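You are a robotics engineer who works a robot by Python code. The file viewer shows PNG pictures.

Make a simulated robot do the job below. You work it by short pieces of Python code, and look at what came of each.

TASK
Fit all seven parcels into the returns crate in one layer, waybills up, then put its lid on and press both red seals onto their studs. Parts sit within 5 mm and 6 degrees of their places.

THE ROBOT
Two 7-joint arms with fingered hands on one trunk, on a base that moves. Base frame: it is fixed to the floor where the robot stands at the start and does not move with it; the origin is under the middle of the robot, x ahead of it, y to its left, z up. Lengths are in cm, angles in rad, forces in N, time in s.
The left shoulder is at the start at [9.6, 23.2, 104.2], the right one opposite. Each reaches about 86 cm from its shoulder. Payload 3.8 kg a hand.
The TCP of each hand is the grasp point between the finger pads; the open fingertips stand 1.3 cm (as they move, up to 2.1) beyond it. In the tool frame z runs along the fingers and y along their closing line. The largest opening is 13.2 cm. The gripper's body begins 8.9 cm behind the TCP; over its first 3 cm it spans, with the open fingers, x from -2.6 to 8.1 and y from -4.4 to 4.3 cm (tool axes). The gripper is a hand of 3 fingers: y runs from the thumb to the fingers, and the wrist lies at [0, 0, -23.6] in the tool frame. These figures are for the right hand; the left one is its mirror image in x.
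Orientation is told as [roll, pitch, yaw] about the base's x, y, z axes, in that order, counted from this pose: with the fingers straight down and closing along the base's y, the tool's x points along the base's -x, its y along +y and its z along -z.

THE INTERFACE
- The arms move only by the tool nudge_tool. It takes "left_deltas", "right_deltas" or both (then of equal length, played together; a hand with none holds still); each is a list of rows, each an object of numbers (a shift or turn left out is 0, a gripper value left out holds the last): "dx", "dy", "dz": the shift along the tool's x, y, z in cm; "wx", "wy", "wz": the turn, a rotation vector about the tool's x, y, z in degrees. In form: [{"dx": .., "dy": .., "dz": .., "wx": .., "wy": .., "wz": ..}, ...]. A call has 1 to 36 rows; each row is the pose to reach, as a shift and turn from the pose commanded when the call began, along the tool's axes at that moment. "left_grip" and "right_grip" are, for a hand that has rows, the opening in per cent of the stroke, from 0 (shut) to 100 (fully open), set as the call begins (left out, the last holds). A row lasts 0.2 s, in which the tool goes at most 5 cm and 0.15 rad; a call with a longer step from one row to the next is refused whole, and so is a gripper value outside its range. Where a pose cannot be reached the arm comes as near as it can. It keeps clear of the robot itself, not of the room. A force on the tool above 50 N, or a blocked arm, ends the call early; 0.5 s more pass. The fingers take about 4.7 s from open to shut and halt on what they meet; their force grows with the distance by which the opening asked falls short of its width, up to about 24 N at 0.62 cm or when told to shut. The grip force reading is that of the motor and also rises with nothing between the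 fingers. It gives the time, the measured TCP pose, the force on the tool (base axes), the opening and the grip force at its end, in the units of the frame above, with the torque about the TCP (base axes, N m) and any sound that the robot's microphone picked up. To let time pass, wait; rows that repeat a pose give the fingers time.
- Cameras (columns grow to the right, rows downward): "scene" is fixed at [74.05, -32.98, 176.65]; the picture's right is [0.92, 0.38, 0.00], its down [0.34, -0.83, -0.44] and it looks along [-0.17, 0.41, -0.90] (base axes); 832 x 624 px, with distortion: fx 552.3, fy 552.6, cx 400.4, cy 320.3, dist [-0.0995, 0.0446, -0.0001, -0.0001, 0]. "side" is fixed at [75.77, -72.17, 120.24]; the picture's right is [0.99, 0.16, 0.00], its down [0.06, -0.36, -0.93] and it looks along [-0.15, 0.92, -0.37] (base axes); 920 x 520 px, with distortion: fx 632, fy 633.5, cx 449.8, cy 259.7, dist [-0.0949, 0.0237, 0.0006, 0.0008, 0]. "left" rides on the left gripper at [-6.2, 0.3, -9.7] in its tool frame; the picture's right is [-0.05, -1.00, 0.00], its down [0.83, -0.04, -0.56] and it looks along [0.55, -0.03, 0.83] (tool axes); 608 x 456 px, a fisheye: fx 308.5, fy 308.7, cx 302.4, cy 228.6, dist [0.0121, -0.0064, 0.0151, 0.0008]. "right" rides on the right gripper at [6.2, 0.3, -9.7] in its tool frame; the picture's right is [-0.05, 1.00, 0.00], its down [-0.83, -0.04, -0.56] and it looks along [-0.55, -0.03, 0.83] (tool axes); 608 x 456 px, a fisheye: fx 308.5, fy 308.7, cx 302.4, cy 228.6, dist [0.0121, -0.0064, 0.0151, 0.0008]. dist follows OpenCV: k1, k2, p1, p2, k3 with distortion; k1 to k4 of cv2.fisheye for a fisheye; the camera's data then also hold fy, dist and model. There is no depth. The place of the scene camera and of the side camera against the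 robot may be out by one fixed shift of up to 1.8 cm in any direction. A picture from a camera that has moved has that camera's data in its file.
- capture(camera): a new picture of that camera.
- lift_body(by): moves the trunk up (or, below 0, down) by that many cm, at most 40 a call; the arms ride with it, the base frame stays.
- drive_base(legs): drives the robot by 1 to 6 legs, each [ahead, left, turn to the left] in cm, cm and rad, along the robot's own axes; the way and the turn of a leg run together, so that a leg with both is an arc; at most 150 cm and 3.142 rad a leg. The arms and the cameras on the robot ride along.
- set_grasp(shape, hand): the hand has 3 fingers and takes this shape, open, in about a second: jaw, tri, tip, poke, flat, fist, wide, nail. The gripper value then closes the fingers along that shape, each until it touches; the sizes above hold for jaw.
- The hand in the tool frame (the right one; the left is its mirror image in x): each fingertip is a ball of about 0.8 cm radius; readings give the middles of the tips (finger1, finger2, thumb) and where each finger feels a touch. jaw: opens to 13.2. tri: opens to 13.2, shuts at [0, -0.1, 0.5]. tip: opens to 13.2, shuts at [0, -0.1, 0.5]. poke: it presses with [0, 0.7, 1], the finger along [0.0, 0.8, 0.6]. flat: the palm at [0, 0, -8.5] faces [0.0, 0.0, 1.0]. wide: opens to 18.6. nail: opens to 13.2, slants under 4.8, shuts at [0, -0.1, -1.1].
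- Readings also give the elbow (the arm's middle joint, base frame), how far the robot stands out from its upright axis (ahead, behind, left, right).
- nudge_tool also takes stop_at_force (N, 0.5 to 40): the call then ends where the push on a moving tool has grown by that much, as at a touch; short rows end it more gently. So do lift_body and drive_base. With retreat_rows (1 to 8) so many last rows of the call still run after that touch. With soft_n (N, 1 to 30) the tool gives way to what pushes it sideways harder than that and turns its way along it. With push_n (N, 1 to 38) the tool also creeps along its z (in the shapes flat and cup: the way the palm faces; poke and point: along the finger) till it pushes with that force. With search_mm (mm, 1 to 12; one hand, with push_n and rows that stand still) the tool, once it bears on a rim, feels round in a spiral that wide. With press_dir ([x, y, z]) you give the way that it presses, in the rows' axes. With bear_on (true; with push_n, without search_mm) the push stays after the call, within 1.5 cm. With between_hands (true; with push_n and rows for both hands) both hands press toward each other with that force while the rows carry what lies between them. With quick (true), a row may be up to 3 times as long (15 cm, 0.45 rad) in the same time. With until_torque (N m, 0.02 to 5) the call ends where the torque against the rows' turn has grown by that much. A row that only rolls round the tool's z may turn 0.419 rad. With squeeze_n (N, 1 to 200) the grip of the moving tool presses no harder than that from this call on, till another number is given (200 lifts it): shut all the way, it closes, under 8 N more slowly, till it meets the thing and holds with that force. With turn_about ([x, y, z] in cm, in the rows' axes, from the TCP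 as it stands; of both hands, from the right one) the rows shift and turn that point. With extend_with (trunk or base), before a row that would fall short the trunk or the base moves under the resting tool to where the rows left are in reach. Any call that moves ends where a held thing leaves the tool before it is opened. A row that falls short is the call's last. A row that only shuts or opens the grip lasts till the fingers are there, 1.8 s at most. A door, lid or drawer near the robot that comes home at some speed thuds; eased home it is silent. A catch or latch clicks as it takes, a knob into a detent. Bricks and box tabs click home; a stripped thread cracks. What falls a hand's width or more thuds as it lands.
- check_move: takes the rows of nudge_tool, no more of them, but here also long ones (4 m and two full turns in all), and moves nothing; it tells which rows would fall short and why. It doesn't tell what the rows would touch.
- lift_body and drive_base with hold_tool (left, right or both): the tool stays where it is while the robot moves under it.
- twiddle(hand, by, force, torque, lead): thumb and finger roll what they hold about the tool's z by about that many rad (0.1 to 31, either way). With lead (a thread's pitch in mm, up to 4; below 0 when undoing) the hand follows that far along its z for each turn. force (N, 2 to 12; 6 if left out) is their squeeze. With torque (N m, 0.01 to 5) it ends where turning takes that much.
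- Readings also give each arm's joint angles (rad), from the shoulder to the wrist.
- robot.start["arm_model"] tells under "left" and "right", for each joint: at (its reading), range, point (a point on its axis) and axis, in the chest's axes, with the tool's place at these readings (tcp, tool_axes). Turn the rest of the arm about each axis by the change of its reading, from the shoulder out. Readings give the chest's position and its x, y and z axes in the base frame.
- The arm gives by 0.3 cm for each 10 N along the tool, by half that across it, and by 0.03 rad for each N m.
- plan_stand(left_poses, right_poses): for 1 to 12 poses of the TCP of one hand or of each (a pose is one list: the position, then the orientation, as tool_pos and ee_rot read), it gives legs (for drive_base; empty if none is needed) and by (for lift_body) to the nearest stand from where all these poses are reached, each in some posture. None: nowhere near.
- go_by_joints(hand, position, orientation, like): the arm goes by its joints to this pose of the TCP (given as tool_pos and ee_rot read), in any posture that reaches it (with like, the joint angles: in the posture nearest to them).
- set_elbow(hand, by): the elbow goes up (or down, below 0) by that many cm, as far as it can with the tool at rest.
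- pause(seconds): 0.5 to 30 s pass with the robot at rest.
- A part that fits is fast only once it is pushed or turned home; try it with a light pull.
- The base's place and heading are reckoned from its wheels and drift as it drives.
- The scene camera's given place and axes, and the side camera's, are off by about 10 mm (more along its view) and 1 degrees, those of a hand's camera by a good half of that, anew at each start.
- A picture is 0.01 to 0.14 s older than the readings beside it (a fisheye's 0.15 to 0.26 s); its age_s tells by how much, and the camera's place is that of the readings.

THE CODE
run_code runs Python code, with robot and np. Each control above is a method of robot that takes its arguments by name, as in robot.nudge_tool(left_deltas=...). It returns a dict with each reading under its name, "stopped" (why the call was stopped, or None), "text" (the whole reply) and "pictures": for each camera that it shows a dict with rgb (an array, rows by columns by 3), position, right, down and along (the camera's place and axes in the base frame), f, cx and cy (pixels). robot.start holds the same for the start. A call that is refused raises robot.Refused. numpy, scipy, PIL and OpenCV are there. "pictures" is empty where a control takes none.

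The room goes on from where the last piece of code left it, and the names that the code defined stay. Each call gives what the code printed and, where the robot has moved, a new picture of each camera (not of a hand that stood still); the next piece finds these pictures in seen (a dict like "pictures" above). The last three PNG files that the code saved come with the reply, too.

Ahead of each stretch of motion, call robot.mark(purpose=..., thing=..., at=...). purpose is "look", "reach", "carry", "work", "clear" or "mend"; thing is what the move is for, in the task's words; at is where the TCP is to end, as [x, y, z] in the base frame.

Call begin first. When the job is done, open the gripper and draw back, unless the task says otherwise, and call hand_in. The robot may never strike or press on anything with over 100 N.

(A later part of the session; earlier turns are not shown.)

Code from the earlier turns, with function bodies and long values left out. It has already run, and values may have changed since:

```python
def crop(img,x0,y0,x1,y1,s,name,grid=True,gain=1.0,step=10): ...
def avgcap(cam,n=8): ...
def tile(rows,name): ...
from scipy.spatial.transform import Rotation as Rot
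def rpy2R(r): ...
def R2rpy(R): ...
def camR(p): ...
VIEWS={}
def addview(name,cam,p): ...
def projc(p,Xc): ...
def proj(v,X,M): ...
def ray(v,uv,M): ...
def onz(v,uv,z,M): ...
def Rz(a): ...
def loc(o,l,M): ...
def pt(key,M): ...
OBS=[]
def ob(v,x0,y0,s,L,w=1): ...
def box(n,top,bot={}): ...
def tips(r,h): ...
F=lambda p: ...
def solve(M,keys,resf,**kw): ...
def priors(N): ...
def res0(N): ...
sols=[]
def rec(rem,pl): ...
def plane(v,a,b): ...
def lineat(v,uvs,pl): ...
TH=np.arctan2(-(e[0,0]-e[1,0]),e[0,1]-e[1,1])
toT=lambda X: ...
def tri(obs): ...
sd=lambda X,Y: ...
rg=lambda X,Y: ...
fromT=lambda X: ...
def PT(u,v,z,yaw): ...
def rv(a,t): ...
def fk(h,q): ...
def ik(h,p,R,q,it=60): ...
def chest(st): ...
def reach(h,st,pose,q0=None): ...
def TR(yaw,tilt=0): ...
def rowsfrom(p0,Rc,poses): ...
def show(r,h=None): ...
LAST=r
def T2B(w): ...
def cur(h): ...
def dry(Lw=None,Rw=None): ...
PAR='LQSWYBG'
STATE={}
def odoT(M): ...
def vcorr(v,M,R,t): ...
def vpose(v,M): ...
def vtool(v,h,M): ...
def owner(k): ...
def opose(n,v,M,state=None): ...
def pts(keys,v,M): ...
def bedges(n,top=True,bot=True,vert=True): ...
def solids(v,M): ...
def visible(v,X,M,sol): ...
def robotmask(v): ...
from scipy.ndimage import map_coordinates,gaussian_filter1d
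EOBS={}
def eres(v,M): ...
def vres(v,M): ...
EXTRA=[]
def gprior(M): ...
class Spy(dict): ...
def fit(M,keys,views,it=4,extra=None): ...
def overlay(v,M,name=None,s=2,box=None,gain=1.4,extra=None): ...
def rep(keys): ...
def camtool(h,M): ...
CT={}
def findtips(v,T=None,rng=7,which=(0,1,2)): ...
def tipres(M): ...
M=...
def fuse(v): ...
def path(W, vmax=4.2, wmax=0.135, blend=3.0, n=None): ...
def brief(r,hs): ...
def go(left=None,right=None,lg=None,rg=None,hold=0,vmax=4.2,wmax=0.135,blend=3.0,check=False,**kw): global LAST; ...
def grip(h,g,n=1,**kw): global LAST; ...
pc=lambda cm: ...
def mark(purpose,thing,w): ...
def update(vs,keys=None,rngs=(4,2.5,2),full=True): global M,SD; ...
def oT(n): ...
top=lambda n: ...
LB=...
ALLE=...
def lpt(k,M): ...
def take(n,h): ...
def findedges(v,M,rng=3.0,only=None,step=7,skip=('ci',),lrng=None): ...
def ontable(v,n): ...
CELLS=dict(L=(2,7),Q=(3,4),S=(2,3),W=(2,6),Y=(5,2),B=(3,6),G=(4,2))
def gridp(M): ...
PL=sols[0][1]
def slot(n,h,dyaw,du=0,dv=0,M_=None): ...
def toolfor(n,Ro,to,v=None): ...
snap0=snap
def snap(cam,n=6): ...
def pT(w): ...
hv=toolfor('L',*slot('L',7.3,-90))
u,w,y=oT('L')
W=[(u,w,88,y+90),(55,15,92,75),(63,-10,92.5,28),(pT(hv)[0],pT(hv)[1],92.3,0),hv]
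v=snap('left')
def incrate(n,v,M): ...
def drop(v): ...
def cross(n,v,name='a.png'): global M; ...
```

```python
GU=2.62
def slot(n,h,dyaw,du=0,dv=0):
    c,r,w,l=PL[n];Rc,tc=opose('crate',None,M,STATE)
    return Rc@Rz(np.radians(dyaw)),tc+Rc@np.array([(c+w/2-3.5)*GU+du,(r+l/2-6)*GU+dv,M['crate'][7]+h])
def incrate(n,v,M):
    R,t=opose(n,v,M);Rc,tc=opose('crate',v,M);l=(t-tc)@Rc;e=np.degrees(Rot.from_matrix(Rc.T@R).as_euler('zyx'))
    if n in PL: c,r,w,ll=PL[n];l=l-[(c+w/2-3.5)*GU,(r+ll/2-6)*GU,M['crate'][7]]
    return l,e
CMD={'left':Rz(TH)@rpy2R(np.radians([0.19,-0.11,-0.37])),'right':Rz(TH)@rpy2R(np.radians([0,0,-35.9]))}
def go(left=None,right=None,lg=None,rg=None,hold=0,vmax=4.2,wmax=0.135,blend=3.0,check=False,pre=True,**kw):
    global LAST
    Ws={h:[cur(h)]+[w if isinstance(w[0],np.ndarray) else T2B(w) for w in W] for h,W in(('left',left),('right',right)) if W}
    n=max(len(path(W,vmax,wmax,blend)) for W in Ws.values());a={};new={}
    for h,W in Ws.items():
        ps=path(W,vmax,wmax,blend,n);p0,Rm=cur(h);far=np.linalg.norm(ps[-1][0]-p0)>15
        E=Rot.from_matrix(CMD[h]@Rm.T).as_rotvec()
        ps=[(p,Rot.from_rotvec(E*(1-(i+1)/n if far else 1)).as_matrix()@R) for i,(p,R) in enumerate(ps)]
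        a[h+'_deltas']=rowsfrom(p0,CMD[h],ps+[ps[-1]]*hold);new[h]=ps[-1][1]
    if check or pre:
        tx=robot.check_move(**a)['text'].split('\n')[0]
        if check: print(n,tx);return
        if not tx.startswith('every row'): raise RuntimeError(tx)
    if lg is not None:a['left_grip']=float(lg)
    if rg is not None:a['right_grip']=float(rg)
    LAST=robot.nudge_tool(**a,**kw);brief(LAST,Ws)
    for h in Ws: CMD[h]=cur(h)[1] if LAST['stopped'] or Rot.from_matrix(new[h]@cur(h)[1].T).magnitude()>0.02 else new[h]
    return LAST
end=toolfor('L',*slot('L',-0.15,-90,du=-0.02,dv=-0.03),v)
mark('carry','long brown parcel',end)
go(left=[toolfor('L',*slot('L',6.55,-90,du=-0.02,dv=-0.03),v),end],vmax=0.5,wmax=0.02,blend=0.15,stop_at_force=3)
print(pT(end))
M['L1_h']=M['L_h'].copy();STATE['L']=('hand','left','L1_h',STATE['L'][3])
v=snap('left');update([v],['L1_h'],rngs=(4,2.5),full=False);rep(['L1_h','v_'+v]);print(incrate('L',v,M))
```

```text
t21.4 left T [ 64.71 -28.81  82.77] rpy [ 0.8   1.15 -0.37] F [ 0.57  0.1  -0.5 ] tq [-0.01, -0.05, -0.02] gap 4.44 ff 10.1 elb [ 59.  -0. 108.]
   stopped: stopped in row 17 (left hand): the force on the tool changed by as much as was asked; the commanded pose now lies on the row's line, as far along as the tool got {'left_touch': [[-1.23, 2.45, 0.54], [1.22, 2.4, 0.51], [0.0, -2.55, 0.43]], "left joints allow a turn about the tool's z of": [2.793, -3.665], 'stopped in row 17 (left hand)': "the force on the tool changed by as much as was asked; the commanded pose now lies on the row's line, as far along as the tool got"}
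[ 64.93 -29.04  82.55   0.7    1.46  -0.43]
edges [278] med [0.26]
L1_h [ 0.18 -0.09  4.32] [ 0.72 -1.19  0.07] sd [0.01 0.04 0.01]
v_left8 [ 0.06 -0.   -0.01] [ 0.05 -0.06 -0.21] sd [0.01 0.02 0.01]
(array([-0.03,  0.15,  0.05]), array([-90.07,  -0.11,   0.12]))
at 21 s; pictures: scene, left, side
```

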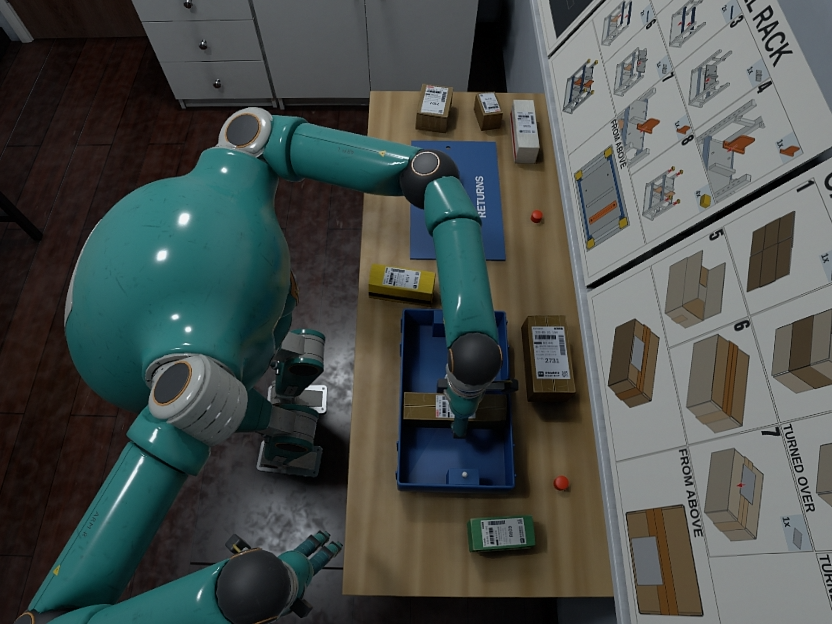

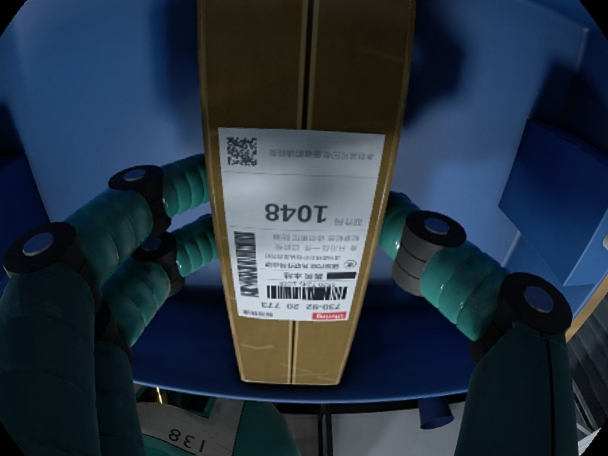

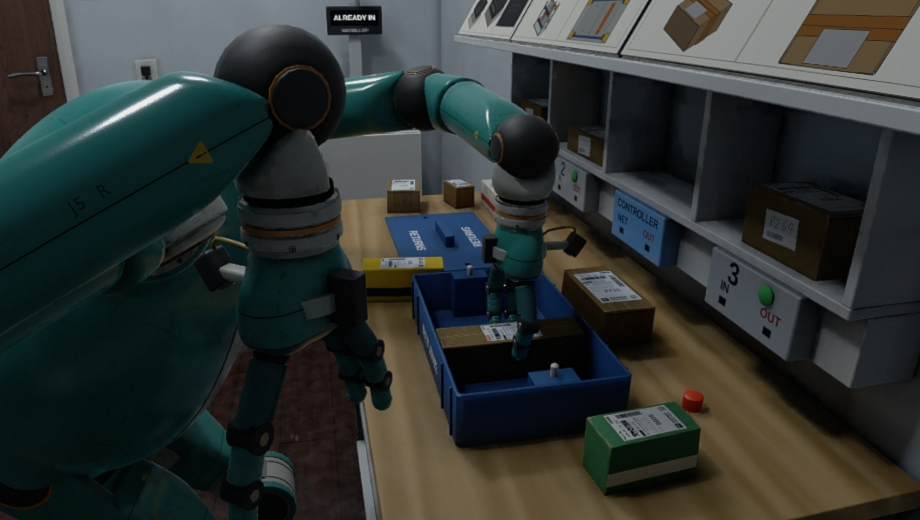

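```python
def placed(n,v):
    R,t=opose(n,v,M);M[n+'_p']=np.array([t[0],t[1],np.arctan2(R[1,0],R[0,0])]);STATE[n]=('at',n+'_p')
def up(h,dz): p,R=cur(h);return p+[0,0,dz],R
placed('L',v)
mark('clear','long brown parcel',cur('left'))
grip('left',pc(7.2),1)
u,w,y=oT('Y');hv=(u,w,88.5,y)
mark('reach','yellow parcel',hv)
go(left=[up('left',7.5),(u+2,w-4,90.5,y),hv],blend=2.5,hold=1)
v=snap('left');vs=snap('scene',3);vd=snap('side',3);update([v,vs,vd]);rep(['Y','L_p','crate','v_'+v]);print(incrate('L',v,M))
```

```text
t22.6 left T [ 64.72 -28.82  82.76] rpy [ 0.86  1.15 -0.37] F [ 0.02  0.32 -0.7 ] tq [-0.04, 0.01, -0.01] gap 7.12 ff 0.0 elb [ 59.  -0. 108.]
   stopped: None {'left_mean force': [-0.03, 0.16, -0.07], 'right_mean force': [0.17, 0.06, -0.24], "left joints allow a turn about the tool's z of": [2.793, -3.665]}
   tips [[-1.25, 4.32, 0.59], [1.24, 4.28, 0.53], [-0.02, -4.57, 0.39]]
t25.5 left T [55.26 -3.39 88.63] rpy [-0.23  0.23 -8.73] F [-0.11 -0.28 -0.3 ] tq [0.04, 0.02, 0.01] gap 7.11 ff 0.1 elb [ 57.  26. 113.]
   stopped: None {"left joints allow a turn about the tool's z of": [2.967, -3.142]}
edges [227, 439, 418] med [0.2, 0.29, 0.34]
Y [54.84 -3.27] -8.44 [12.53  4.75  5.6 ] sd [0.03 0.03]
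L_p [ 64.65 -28.78] -90.77 [] sd [0.05 0.04]
crate [ 64.61 -26.41] -0.6 [18.38 31.43  6.53  0.3   0.36] sd [0.03 0.03]
v_left9 [-0.02  0.01  0.02] [-0.04  0.01  0.05] sd [0.02 0.03 0.03]
(array([ 0.06,  0.25, -0.  ]), array([-90.18,   0.  ,  -0.  ]))
at 25 s; pictures: scene, left, side
```

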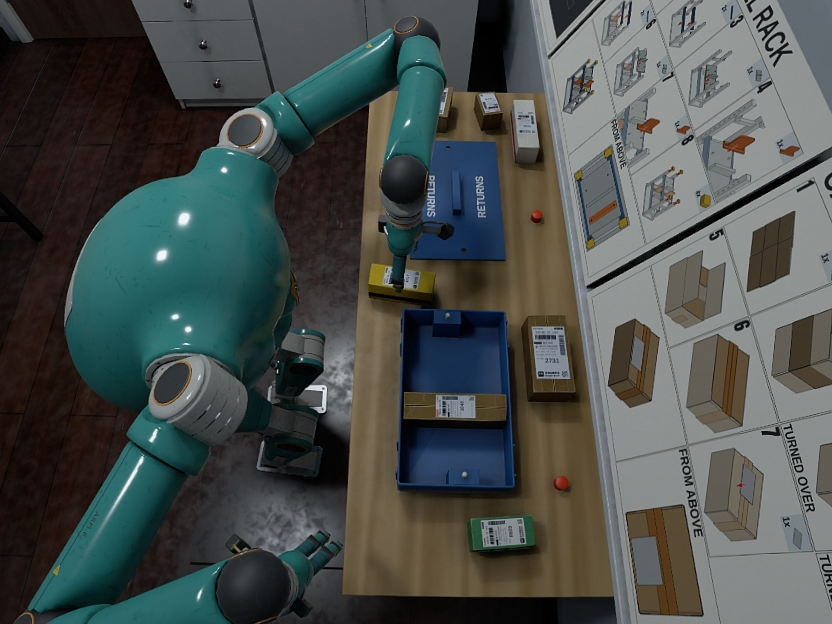

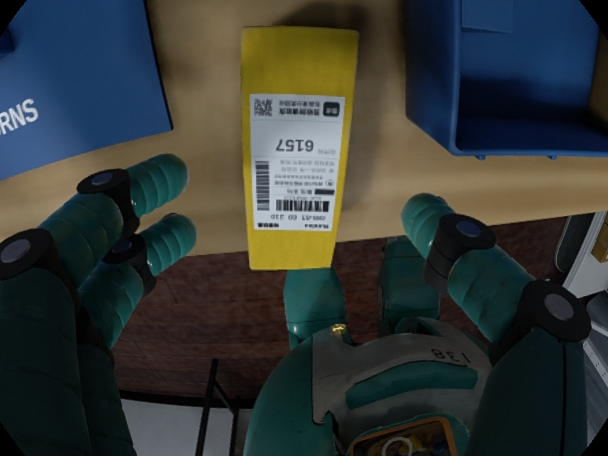

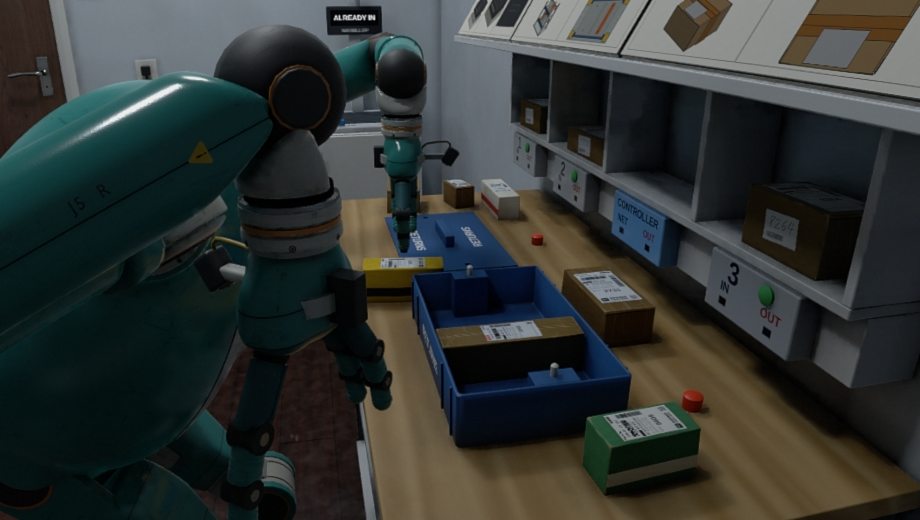

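```python
def inhand(n,h,key,table=False,rngs=(5,3)):
    old=STATE[n];M[key]=M[old[2]].copy();STATE[n]=('hand',h,key,old[3])
    v=snap(h);update([v],[key],rngs=rngs,full=False)
    if table:EXTRA.append(ontable(v,n))
    update([v],rngs=(2.5,));rep([key,'v_'+v]);return v
u,w,y=oT('Y');gp=(u,w,top('Y')-0.9,y)
mark('reach','yellow parcel',gp)
go(left=[(u,w,86.5,y),gp],vmax=2.5,blend=1.5)
r=grip('left',0,1,squeeze_n=10)
assert 4.2<r['left_finger_gap']<4.9
take('Y','left');v=inhand('Y','left','Y0_h',True)
hv=toolfor('Y',*slot('Y',7.3,90,dv=0.1));q=pT(hv);print(q)
mark('carry','yellow parcel',hv)
go(left=[up('left',9.5),(q[0],q[1],92.3,q[5]),hv],hold=2,blend=2)
v=inhand('Y','left','Y1_h');cross('Y',v);print(incrate('L',v,M))
```

```text
t27.2 left T [54.76 -3.23 82.88] rpy [ 0.29  0.29 -8.62] F [ 0.37 -0.15  1.  ] tq [-0.01, 0.03, 0.03] gap 7.11 ff 0.1 elb [ 57.  26. 109.]
   stopped: None {"left joints allow a turn about the tool's z of": [2.967, -2.967]}
t28.9 left T [54.73 -3.23 82.86] rpy [ 0.34  0.34 -8.68] F [ 0.53  0.54 -0.1 ] tq [0.01, -0.03, 0.0] gap 4.4 ff 10.1 elb [ 57.  26. 109.]
   stopped: None {'left_mean force': [0.07, -0.16, -0.14], 'left_touch': [[-1.23, 2.39, 0.51], [1.07, 2.33, 0.47], [0.0, -2.48, 0.47]], 'right_mean force': [0.02, 0.02, -0.03], "left joints allow a turn about the tool's z of": [2.967, -2.967]}
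   tips [[-1.21, 2.99, 0.52], [1.18, 3.06, 0.47], [0.01, -3.1, 0.39]]
edges [200] med [0.17]
edges [197] med [0.16]
Y0_h [-0.16  0.01  4.76] [-0.09 -0.52 -0.03] sd [0.02 0.03 0.04]
v_left12 [-0.04  0.03 -0.06] [0.01 0.02 0.05] sd [0.02 0.03 0.03]
[ 63.37 -19.87  90.51  -0.09   0.52  89.38]
t33.0 left T [ 63.24 -19.91  90.29] rpy [ 0.29  0.69 89.13] F [ 0.28 -0.11 -0.9 ] tq [0.02, -0.01, -0.03] gap 4.4 ff 10.3 elb [ 59.  10. 116.]
   stopped: None {'left_mean force': [-0.31, -0.04, -1.69], 'left_touch': [[-1.23, 2.41, 0.53], [1.15, 2.39, 0.54], [-0.05, -2.52, 0.38]], 'right_mean force': [0.23, 0.1, 0.21], "left joints allow a turn about the tool's z of": [4.538, -1.92]}
edges [446] med [0.31]
edges [443] med [0.27]
Y1_h [-0.17  0.03  4.76] [-0.32 -0.62 -0.04] sd [0.02 0.04 0.04]
v_left13 [ 0.07  0.03 -0.02] [ 0.01 -0.    0.02] sd [0.03 0.03 0.02]
hand cam [-0.1   0.12  7.07] [89.74  0.62 -0.06]  fixed cams [-0.1   0.19  7.1 ] [89.91 -0.37  0.22]
(array([0.08, 0.24, 0.  ]), array([-89.92,   0.  ,  -0.  ]))
at 33 s; pictures: scene, left, side, a.png
```

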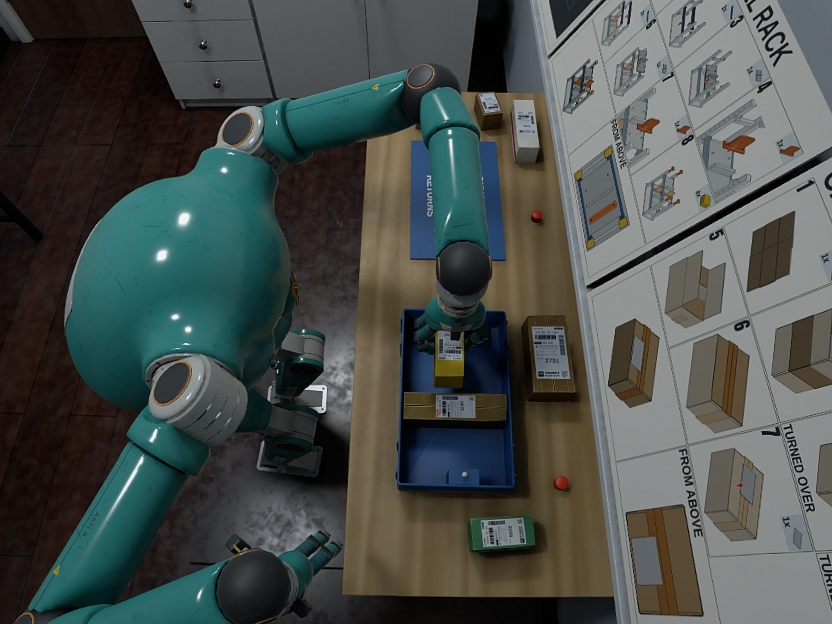

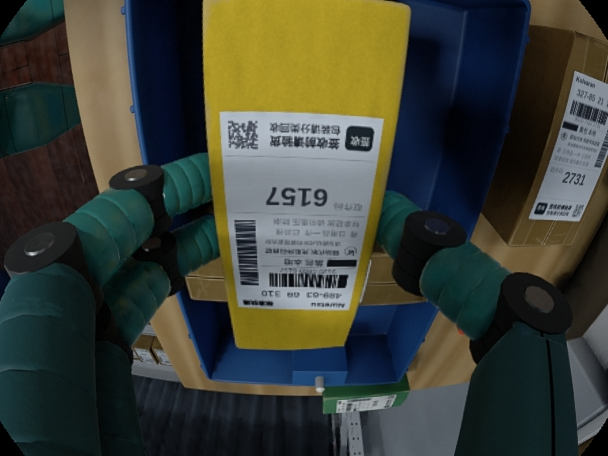

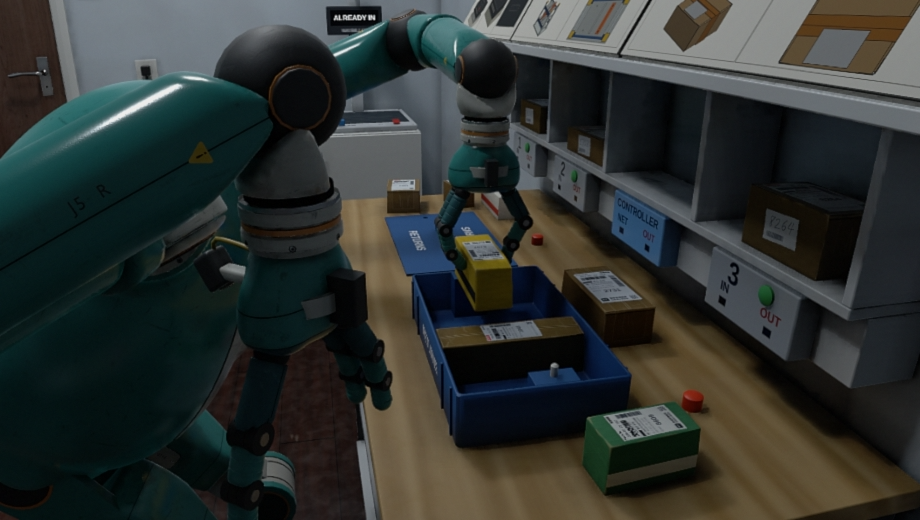

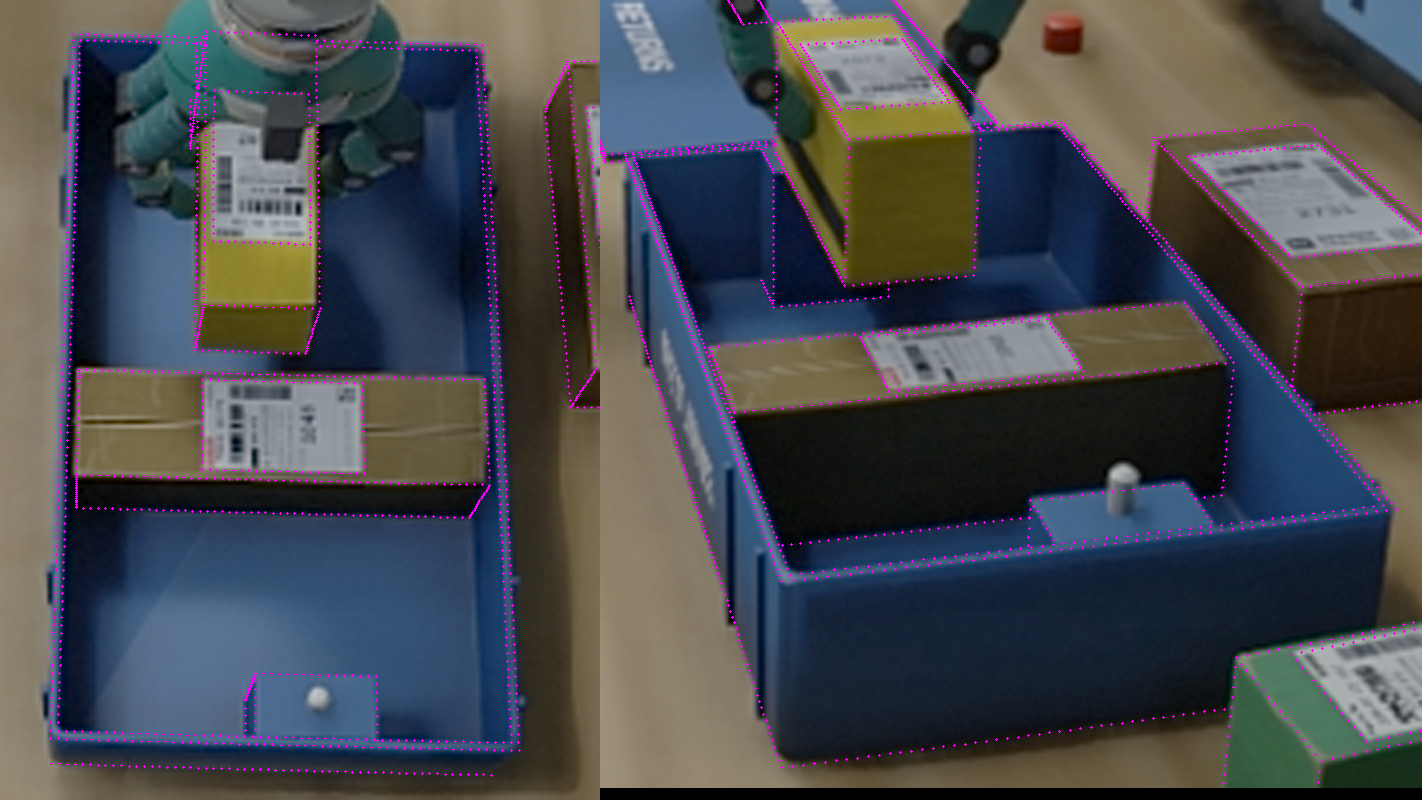

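```python
def nowin(n):
    s=STATE[n];p,R=cur(s[1]);o=M[s[2]];Ro=R@Rot.from_rotvec(o[3:]).as_matrix()@s[3];t=p+R@o[:3];Rs,ts=slot(n,0,0)
    return (t-ts)@Rs,np.degrees(Rot.from_matrix(Rs.T@Ro).as_euler('zyx'))
end=toolfor('Y',*slot('Y',0.5,90,dv=-0.05),v)
mark('carry','yellow parcel',toolfor('Y',*slot('Y',0,90),v))
go(left=[toolfor('Y',*slot('Y',6.8,90,dv=-0.05),v),end],vmax=0.5,wmax=0.02,blend=0.15,stop_at_force=3)
print(pT(end),nowin('Y'))
v=inhand('Y','left','Y2_h');cross('Y',v,None)
```

```text
t36.6 left T [ 63.27 -20.18  83.82] rpy [-0.29  0.69 89.01] F [-0.09 -0.5  -1.1 ] tq [0.01, 0.02, -0.01] gap 4.4 ff 9.8 elb [ 60.   9. 114.]
   stopped: None {'left_touch': [[-1.2, 2.37, 0.53], [1.07, 2.44, 0.46], [-0.04, -2.52, 0.38]], "left joints allow a turn about the tool's z of": [4.538, -1.92]}
[ 63.28 -20.09  83.72  -0.33   0.63  89.38] (array([-0.08, -0.19,  0.6 ]), array([89.66,  0.03, -0.07]))
edges [434] med [0.26]
edges [431] med [0.27]
Y2_h [-0.17  0.01  4.76] [-0.06 -0.61 -0.06] sd [0.02 0.04 0.04]
v_left16 [-0.06  0.05 -0.01] [0.1  0.04 0.02] sd [0.03 0.03 0.02]
hand cam [-0.09 -0.07  0.65] [89.71 -0.21  0.01]  fixed cams [-0.01  0.05  0.59] [89.57 -1.32  0.23]
at 37 s; pictures: scene, left, side
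```

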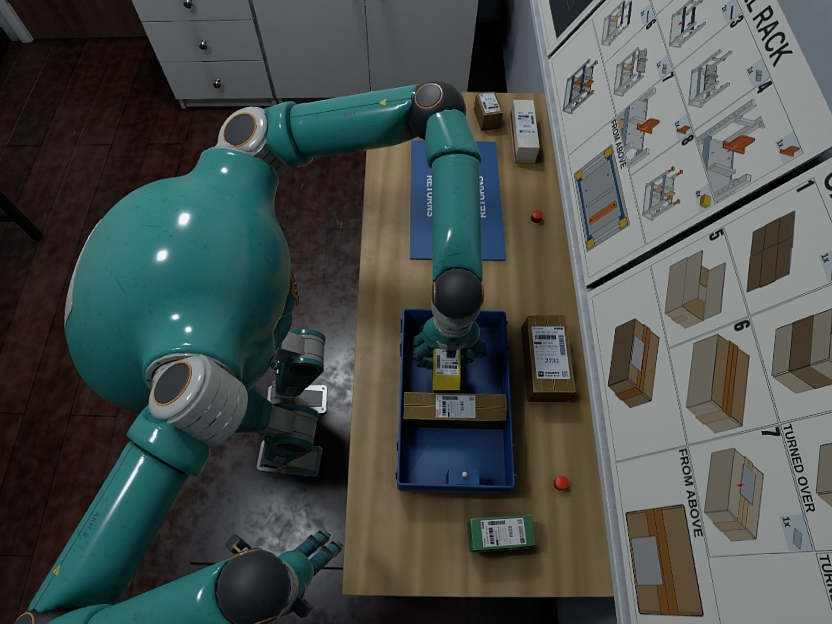

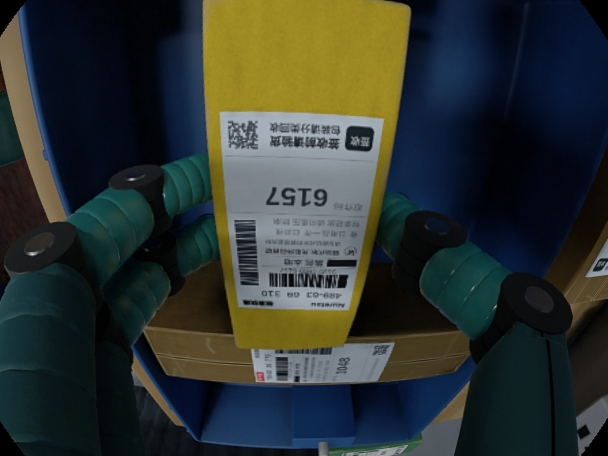

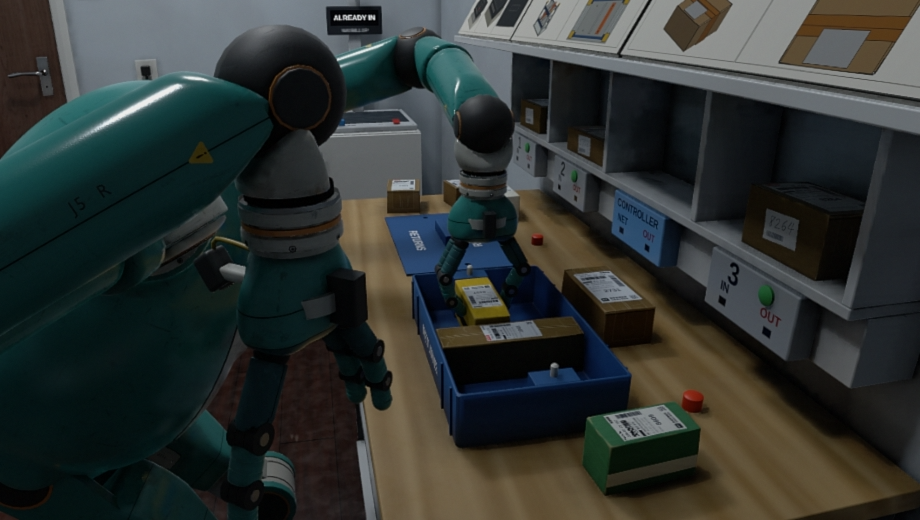

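```python
se=toT(lineat('scene0',[(543,80),(577,300),(600,480)],plane('side0',(455,39),(919,124))));print(se)
bx=np.array([toT(tri(o)[0])[0] for o in[[sd(663,752),rg(388,345)],[sd(868,902),rg(134,384)],[sd(547,666),rg(592,295)],[sd(281,476),rg(1305,17)]]]);print(bx)
UE=np.polyfit(se[:,1],se[:,0],1);UB=np.polyfit(bx[:,1],bx[:,0],1)
def clear(h,W,gap=7):
    Ws=[cur(h)]+[w if isinstance(w[0],np.ndarray) else T2B(w) for w in W];q=np.array(LAST[h+'_joint angles']);c=np.array(LAST['chest position']);C=np.array(LAST['chest axes']).T;sg=1 if h=='right' else -1
    sp=[(0,0,-23.6,3.7),(0,0,-18,3.2),(0,0,-15,3.3),(0,1.6,-11,2.9),(0,-1.6,-11,2.9),(sg*6.6,0,-10.5,2),(-sg*3.5,0,-11,1.5)]+[(x,s*(gap/2+2.4),-3.8,1.1) for x in(-1.2,1.2) for s in(-1,1)];sp=np.array(sp);o=[]
    for p,R in path(Ws,2,0.07,2.5):
        q,e,Pj=ik(h,C.T@(p-c),C.T@R,q);Pj=Pj@C.T+c;k=np.linspace(0,1,10)[:,None]
        X=toT(np.vstack([p+sp[:,:3]@R.T,Pj[5]*(1-k)+Pj[3]*k]));rad=np.r_[sp[:,3],3.3+1.5*k[:,0]]
        d1=np.hypot(np.maximum(np.polyval(UE,X[:,1])-X[:,0],0),np.maximum(113.9-X[:,2],0))-rad
        d2=np.hypot(np.maximum(np.polyval(UB,X[:,1])-X[:,0],0),np.maximum(87.7-X[:,2],0))-rad;o.append((d1.min(),d2.min()))
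    o=np.array(o);print('clearance shelf/back',o.min(0),'end',o[-1],'q',q);return o.min()
end=toolfor('Y',*slot('Y',-0.1,90,du=-0.02,dv=-0.07),v)
go(left=[end],vmax=0.3,wmax=0.02,blend=0.1,stop_at_force=2.5);print(nowin('Y'))
def placednow(n):
    s=STATE[n];p,R=cur(s[1]);o=M[s[2]];Ro=R@Rot.from_rotvec(o[3:]).as_matrix()@s[3];t=p+R@o[:3]
    M[n+'_p']=np.array([t[0],t[1],np.arctan2(Ro[1,0],Ro[0,0])]);STATE[n]=('at',n+'_p')
assert nowin('Y')[0][2]<0.2
placednow('Y')
mark('clear','yellow parcel',cur('left'));grip('left',pc(7.2),1)
u,w,y=oT('S');hv=(u,w,87.5,y+90,10)
W=[up('left',8),(70,25,91,98,8),hv];assert clear('left',W)>1.5
mark('reach','small brown parcel',hv);go(left=W,blend=2.5,hold=1)
v=snap('left');vs=snap('scene',3);vd=snap('side',3);update([v,vs,vd]);rep(['S','crate','v_'+v]);print(incrate('L',v,M),incrate('Y',v,M))
overlay(v,M,'a.png',s=1.5);
```

```text
[[ 77.36  16.   114.62]
 [ 77.6  -24.21 114.65]
 [ 77.62 -46.6  114.69]]
[[ 87.88 -33.47  87.83]
 [ 87.9  -48.36  87.8 ]
 [ 87.67 -22.37  87.89]
 [ 87.34  18.43  87.99]]
t38.3 left T [ 63.27 -19.97  83.32] rpy [-0.23  0.69 89.64] F [-0.8   0.42  0.4 ] tq [0.01, 0.03, 0.0] gap 4.46 ff 10.3 elb [ 60.   9. 113.]
   stopped: stopped in row 5 (left hand): the force on the tool changed by as much as was asked; the commanded pose now lies on the row's line, as far along as the tool got {'left_touch': [[-1.16, 2.33, 0.53], [1.14, 2.42, 0.55], [0.09, -2.56, 0.41]], "left joints allow a turn about the tool's z of": [4.538, -1.92], 'stopped in row 5 (left hand)': "the force on the tool changed by as much as was asked; the commanded pose now lies on the row's line, as far along as the tool got"}
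(array([-0.08,  0.02,  0.09]), array([90.31, -0.17, -0.08]))
t39.5 left T [ 63.27 -19.97  83.32] rpy [-0.29  0.69 89.64] F [ 0.12 -0.8  -0.4 ] tq [0.01, -0.03, 0.0] gap 7.09 ff 0.1 elb [ 60.   9. 113.]
   stopped: None {'left_mean force': [0.38, -0.04, 0.08], 'right_mean force': [-0.06, 0.17, 0.02], "left joints allow a turn about the tool's z of": [4.538, -1.92]}
   tips [[-1.23, 4.27, 0.43], [1.2, 4.32, 0.53], [0.05, -4.43, 0.42]]
clearance shelf/back [3.81 6.2 ] end [3.81 6.2 ] q [ 2.18  1.77 -1.74  1.24 -1.26  1.35  0.13]
t44.1 left T [74.8  45.19 87.67] rpy [ -9.8    1.72 101.1 ] F [ 0.21 -0.3  -0.1 ] tq [0.02, -0.01, 0.04] gap 7.14 ff 0.0 elb [ 41.  40. 111.]
   stopped: None {"left joints allow a turn about the tool's z of": [3.142, -2.793]}
edges [421, 476, 443] med [0.31, 0.3, 0.38]
S [74.51 45.39] 11.46 [4.74 7.34 5.  ] sd [0.04 0.04]
crate [ 64.6  -26.45] -0.58 [18.39 31.42  6.54  0.3   0.38] sd [0.03 0.03]
v_left19 [ 0.11 -0.02 -0.14] [-0.02 -0.23  0.07] sd [0.04 0.04 0.03]
(array([0.06, 0.24, 0.  ]), array([-89.95,   0.  ,  -0.  ])) (array([0.02, 0.06, 0.  ]), array([89.96,  0.  , -0.  ]))
at 44 s; pictures: scene, left, side, a.png
```

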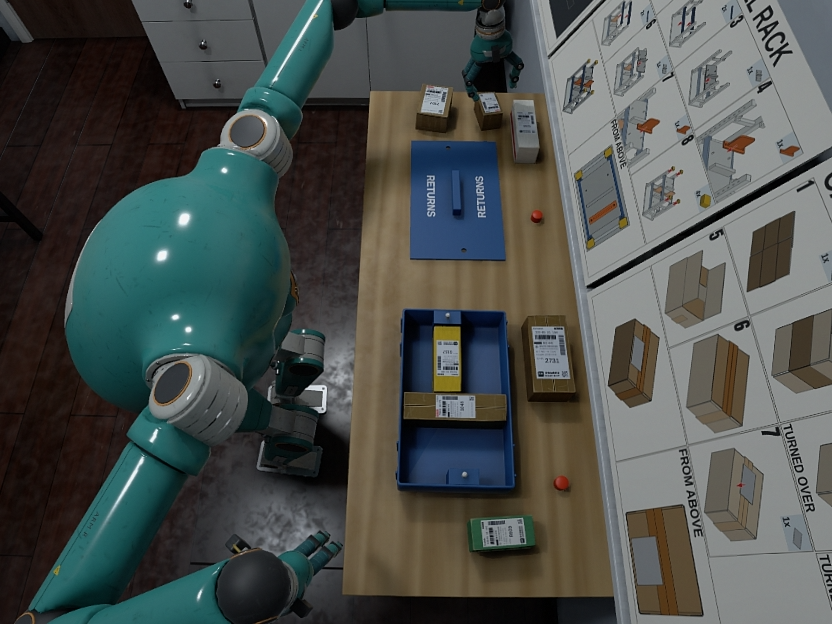

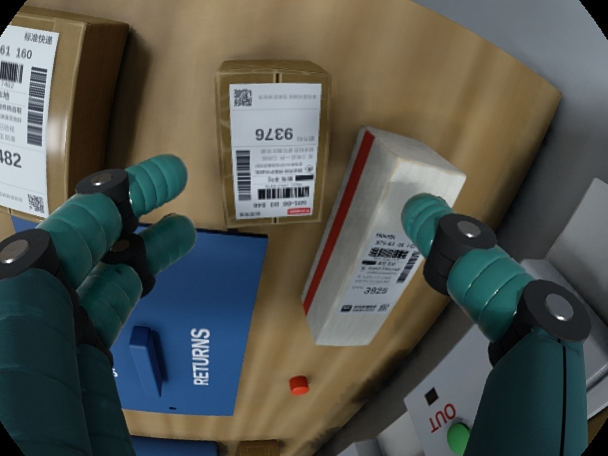

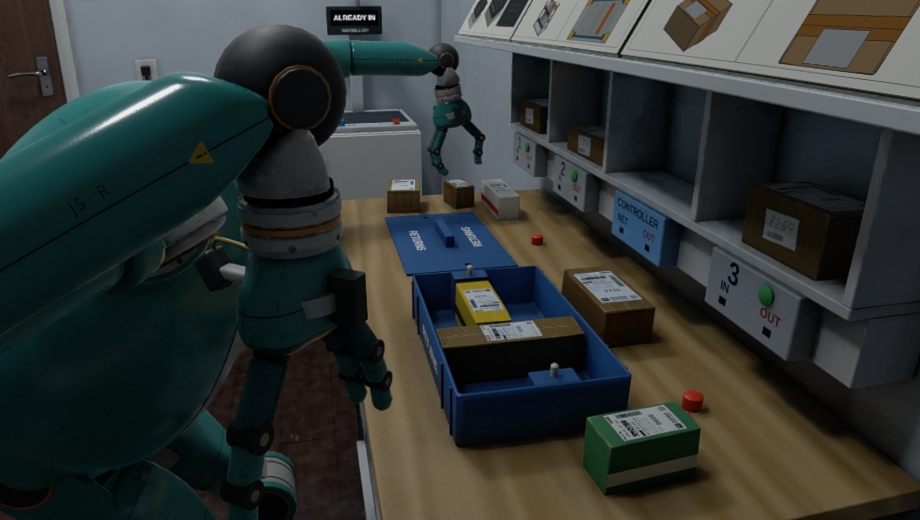

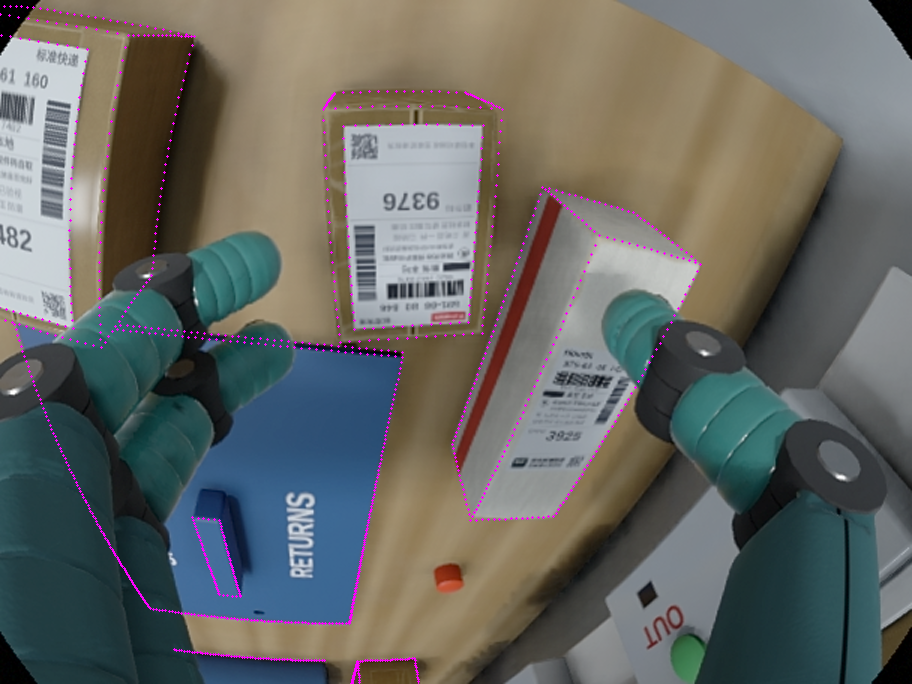

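```python
def vres(v,M):
    r=[]
    if v in EOBS:r.append(eres(v,M))
    O=[o for o in OBS if o[0]==v]
    if O: r.append(((proj(v,pts([o[1] for o in O],v,M),M)-np.array([o[2] for o in O]))*np.array([o[3] for o in O])[:,None]/0.6).ravel())
    if 'v_'+v in M: r.append(M['v_'+v]/np.array([.07,.07,.07,.0018,.0018,.0018]))
    return np.concatenate(r) if r else np.zeros(0)
update([v],rngs=(5,3,2));rep(['S','W','Q','v_'+v])
def via(w,v):
    p,R=w if isinstance(w[0],np.ndarray) else T2B(w);h=VIEWS[v]['cam'];Rv,tv=vtool(v,h,M);r=VIEWS[v]['raw']
    return p-tv+r[0],R@Rv.T@r[1]
u,w,y=oT('S');gp=via((u,w,top('S')-0.7,y+90),v);W=[via((u,w,85.2,y+90,2),v),gp];assert clear('left',W,6)>1.2
mark('reach','small brown parcel',gp)
go(left=W,vmax=1.6,wmax=0.06,blend=0.8,lg=pc(6.1))
r=grip('left',0,1,squeeze_n=10)
assert 4.2<r['left_finger_gap']<4.9
take('S','left');v=inhand('S','left','S0_h',True)
hv=toolfor('S',*slot('S',7.3,0,dv=0.1));q=pT(hv);print(q)
W=[(u-0.5,w,85,y+90,3),(70,38,89,y+88,4),(66,0,92.3,95,0),(q[0],q[1],92,q[5]),hv];assert clear('left',W,4.5)>1.2
mark('carry','small brown parcel',hv)
go(left=W,hold=2,blend=2)
v=inhand('S','left','S1_h');cross('S',v);print(incrate('L',v,M),nowin('S'))
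```

```text
edges [417] med [0.33]
S [74.49 45.39] 11.48 [4.75 7.34 5.01] sd [0.05 0.05]
W [82.57 38.97] -0.31 [ 4.75 15.11  5.2 ] sd [0.05 0.05]
Q [61.58 45.77] -9.11 [7.35 9.94 5.28] sd [0.05 0.04]
v_left19 [ 0.12 -0.02 -0.15] [-0.04 -0.15  0.08] sd [0.05 0.05 0.03]
clearance shelf/back [2.69 6.05] end [4.55 6.11] q [ 2.06  1.6  -1.77  1.04 -1.2   1.42  0.06]
t45.8 left T [74.38 45.53 82.61] rpy [  0.17   0.17 101.62] F [-0.24  0.2   0.2 ] tq [-0.01, -0.03, -0.01] gap 6.09 ff 0.0 elb [ 46.  38. 110.]
   stopped: None {"left joints allow a turn about the tool's z of": [2.967, -2.967]}
t47.2 left T [74.4  45.54 82.61] rpy [  0.06   0.06 101.62] F [ 0.06 -0.13  0.5 ] tq [-0.03, 0.02, -0.04] gap 4.51 ff 10.3 elb [ 46.  38. 110.]
   stopped: None {'left_mean force': [0.04, -0.05, -0.33], 'left_touch': [[-1.11, 2.42, 0.49], [1.21, 2.4, 0.55], [0.02, -2.5, 0.47]], 'right_mean force': [0.02, -0.1, -0.01], "left joints allow a turn about the tool's z of": [2.967, -2.967]}
   tips [[-1.14, 2.97, 0.5], [1.23, 3.0, 0.5], [-0.03, -3.13, 0.4]]
edges [376] med [0.38]
edges [376] med [0.33]
S0_h [0.17 0.02 4.39] [ 0.12 -0.42  0.2 ] sd [0.02 0.03 0.04]
v_left22 [ 0.05 -0.   -0.07] [-0.01 -0.1   0.14] sd [0.04 0.04 0.03]
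[ 65.85 -35.32  90.17   0.12   0.42  89.65]
clearance shelf/back [3.34 6.97] end [ 8.   16.19] q [ 2.51  0.02 -1.52  0.73 -1.15  1.58  1.24]
t52.3 left T [ 65.75 -35.46  89.74] rpy [ 0.4   0.11 89.64] F [-0.34  0.78 -1.1 ] tq [-0.02, -0.01, -0.01] gap 4.51 ff 9.8 elb [ 54.  -8. 112.]
   stopped: None {'left_mean force': [0.37, 0.04, -0.74], 'left_touch': [[-1.14, 2.42, 0.47], [1.18, 2.41, 0.46], [-0.04, -2.56, 0.42]], 'right_mean force': [0.16, -0.05, 0.1], "left joints allow a turn about the tool's z of": [4.189, -1.745]}
edges [374] med [0.41]
edges [370] med [0.39]
S1_h [0.16 0.01 4.38] [ 0.3  -0.53  0.09] sd [0.02 0.04 0.04]
v_left23 [-0.01  0.02 -0.07] [ 0.02  0.1  -0.04] sd [0.04 0.04 0.02]
hand cam [-0.14  0.06  6.82] [0.02 0.24 0.45]  fixed cams [-0.11 -0.03  6.83] [ 0.11  0.16 -0.07]
(array([ 0.04,  0.23, -0.  ]), array([-89.9,   0. ,  -0. ])) (array([-0.13,  0.  ,  6.88]), array([0.09, 0.1 , 0.42]))
at 52 s; pictures: scene, left, side, a.png
```

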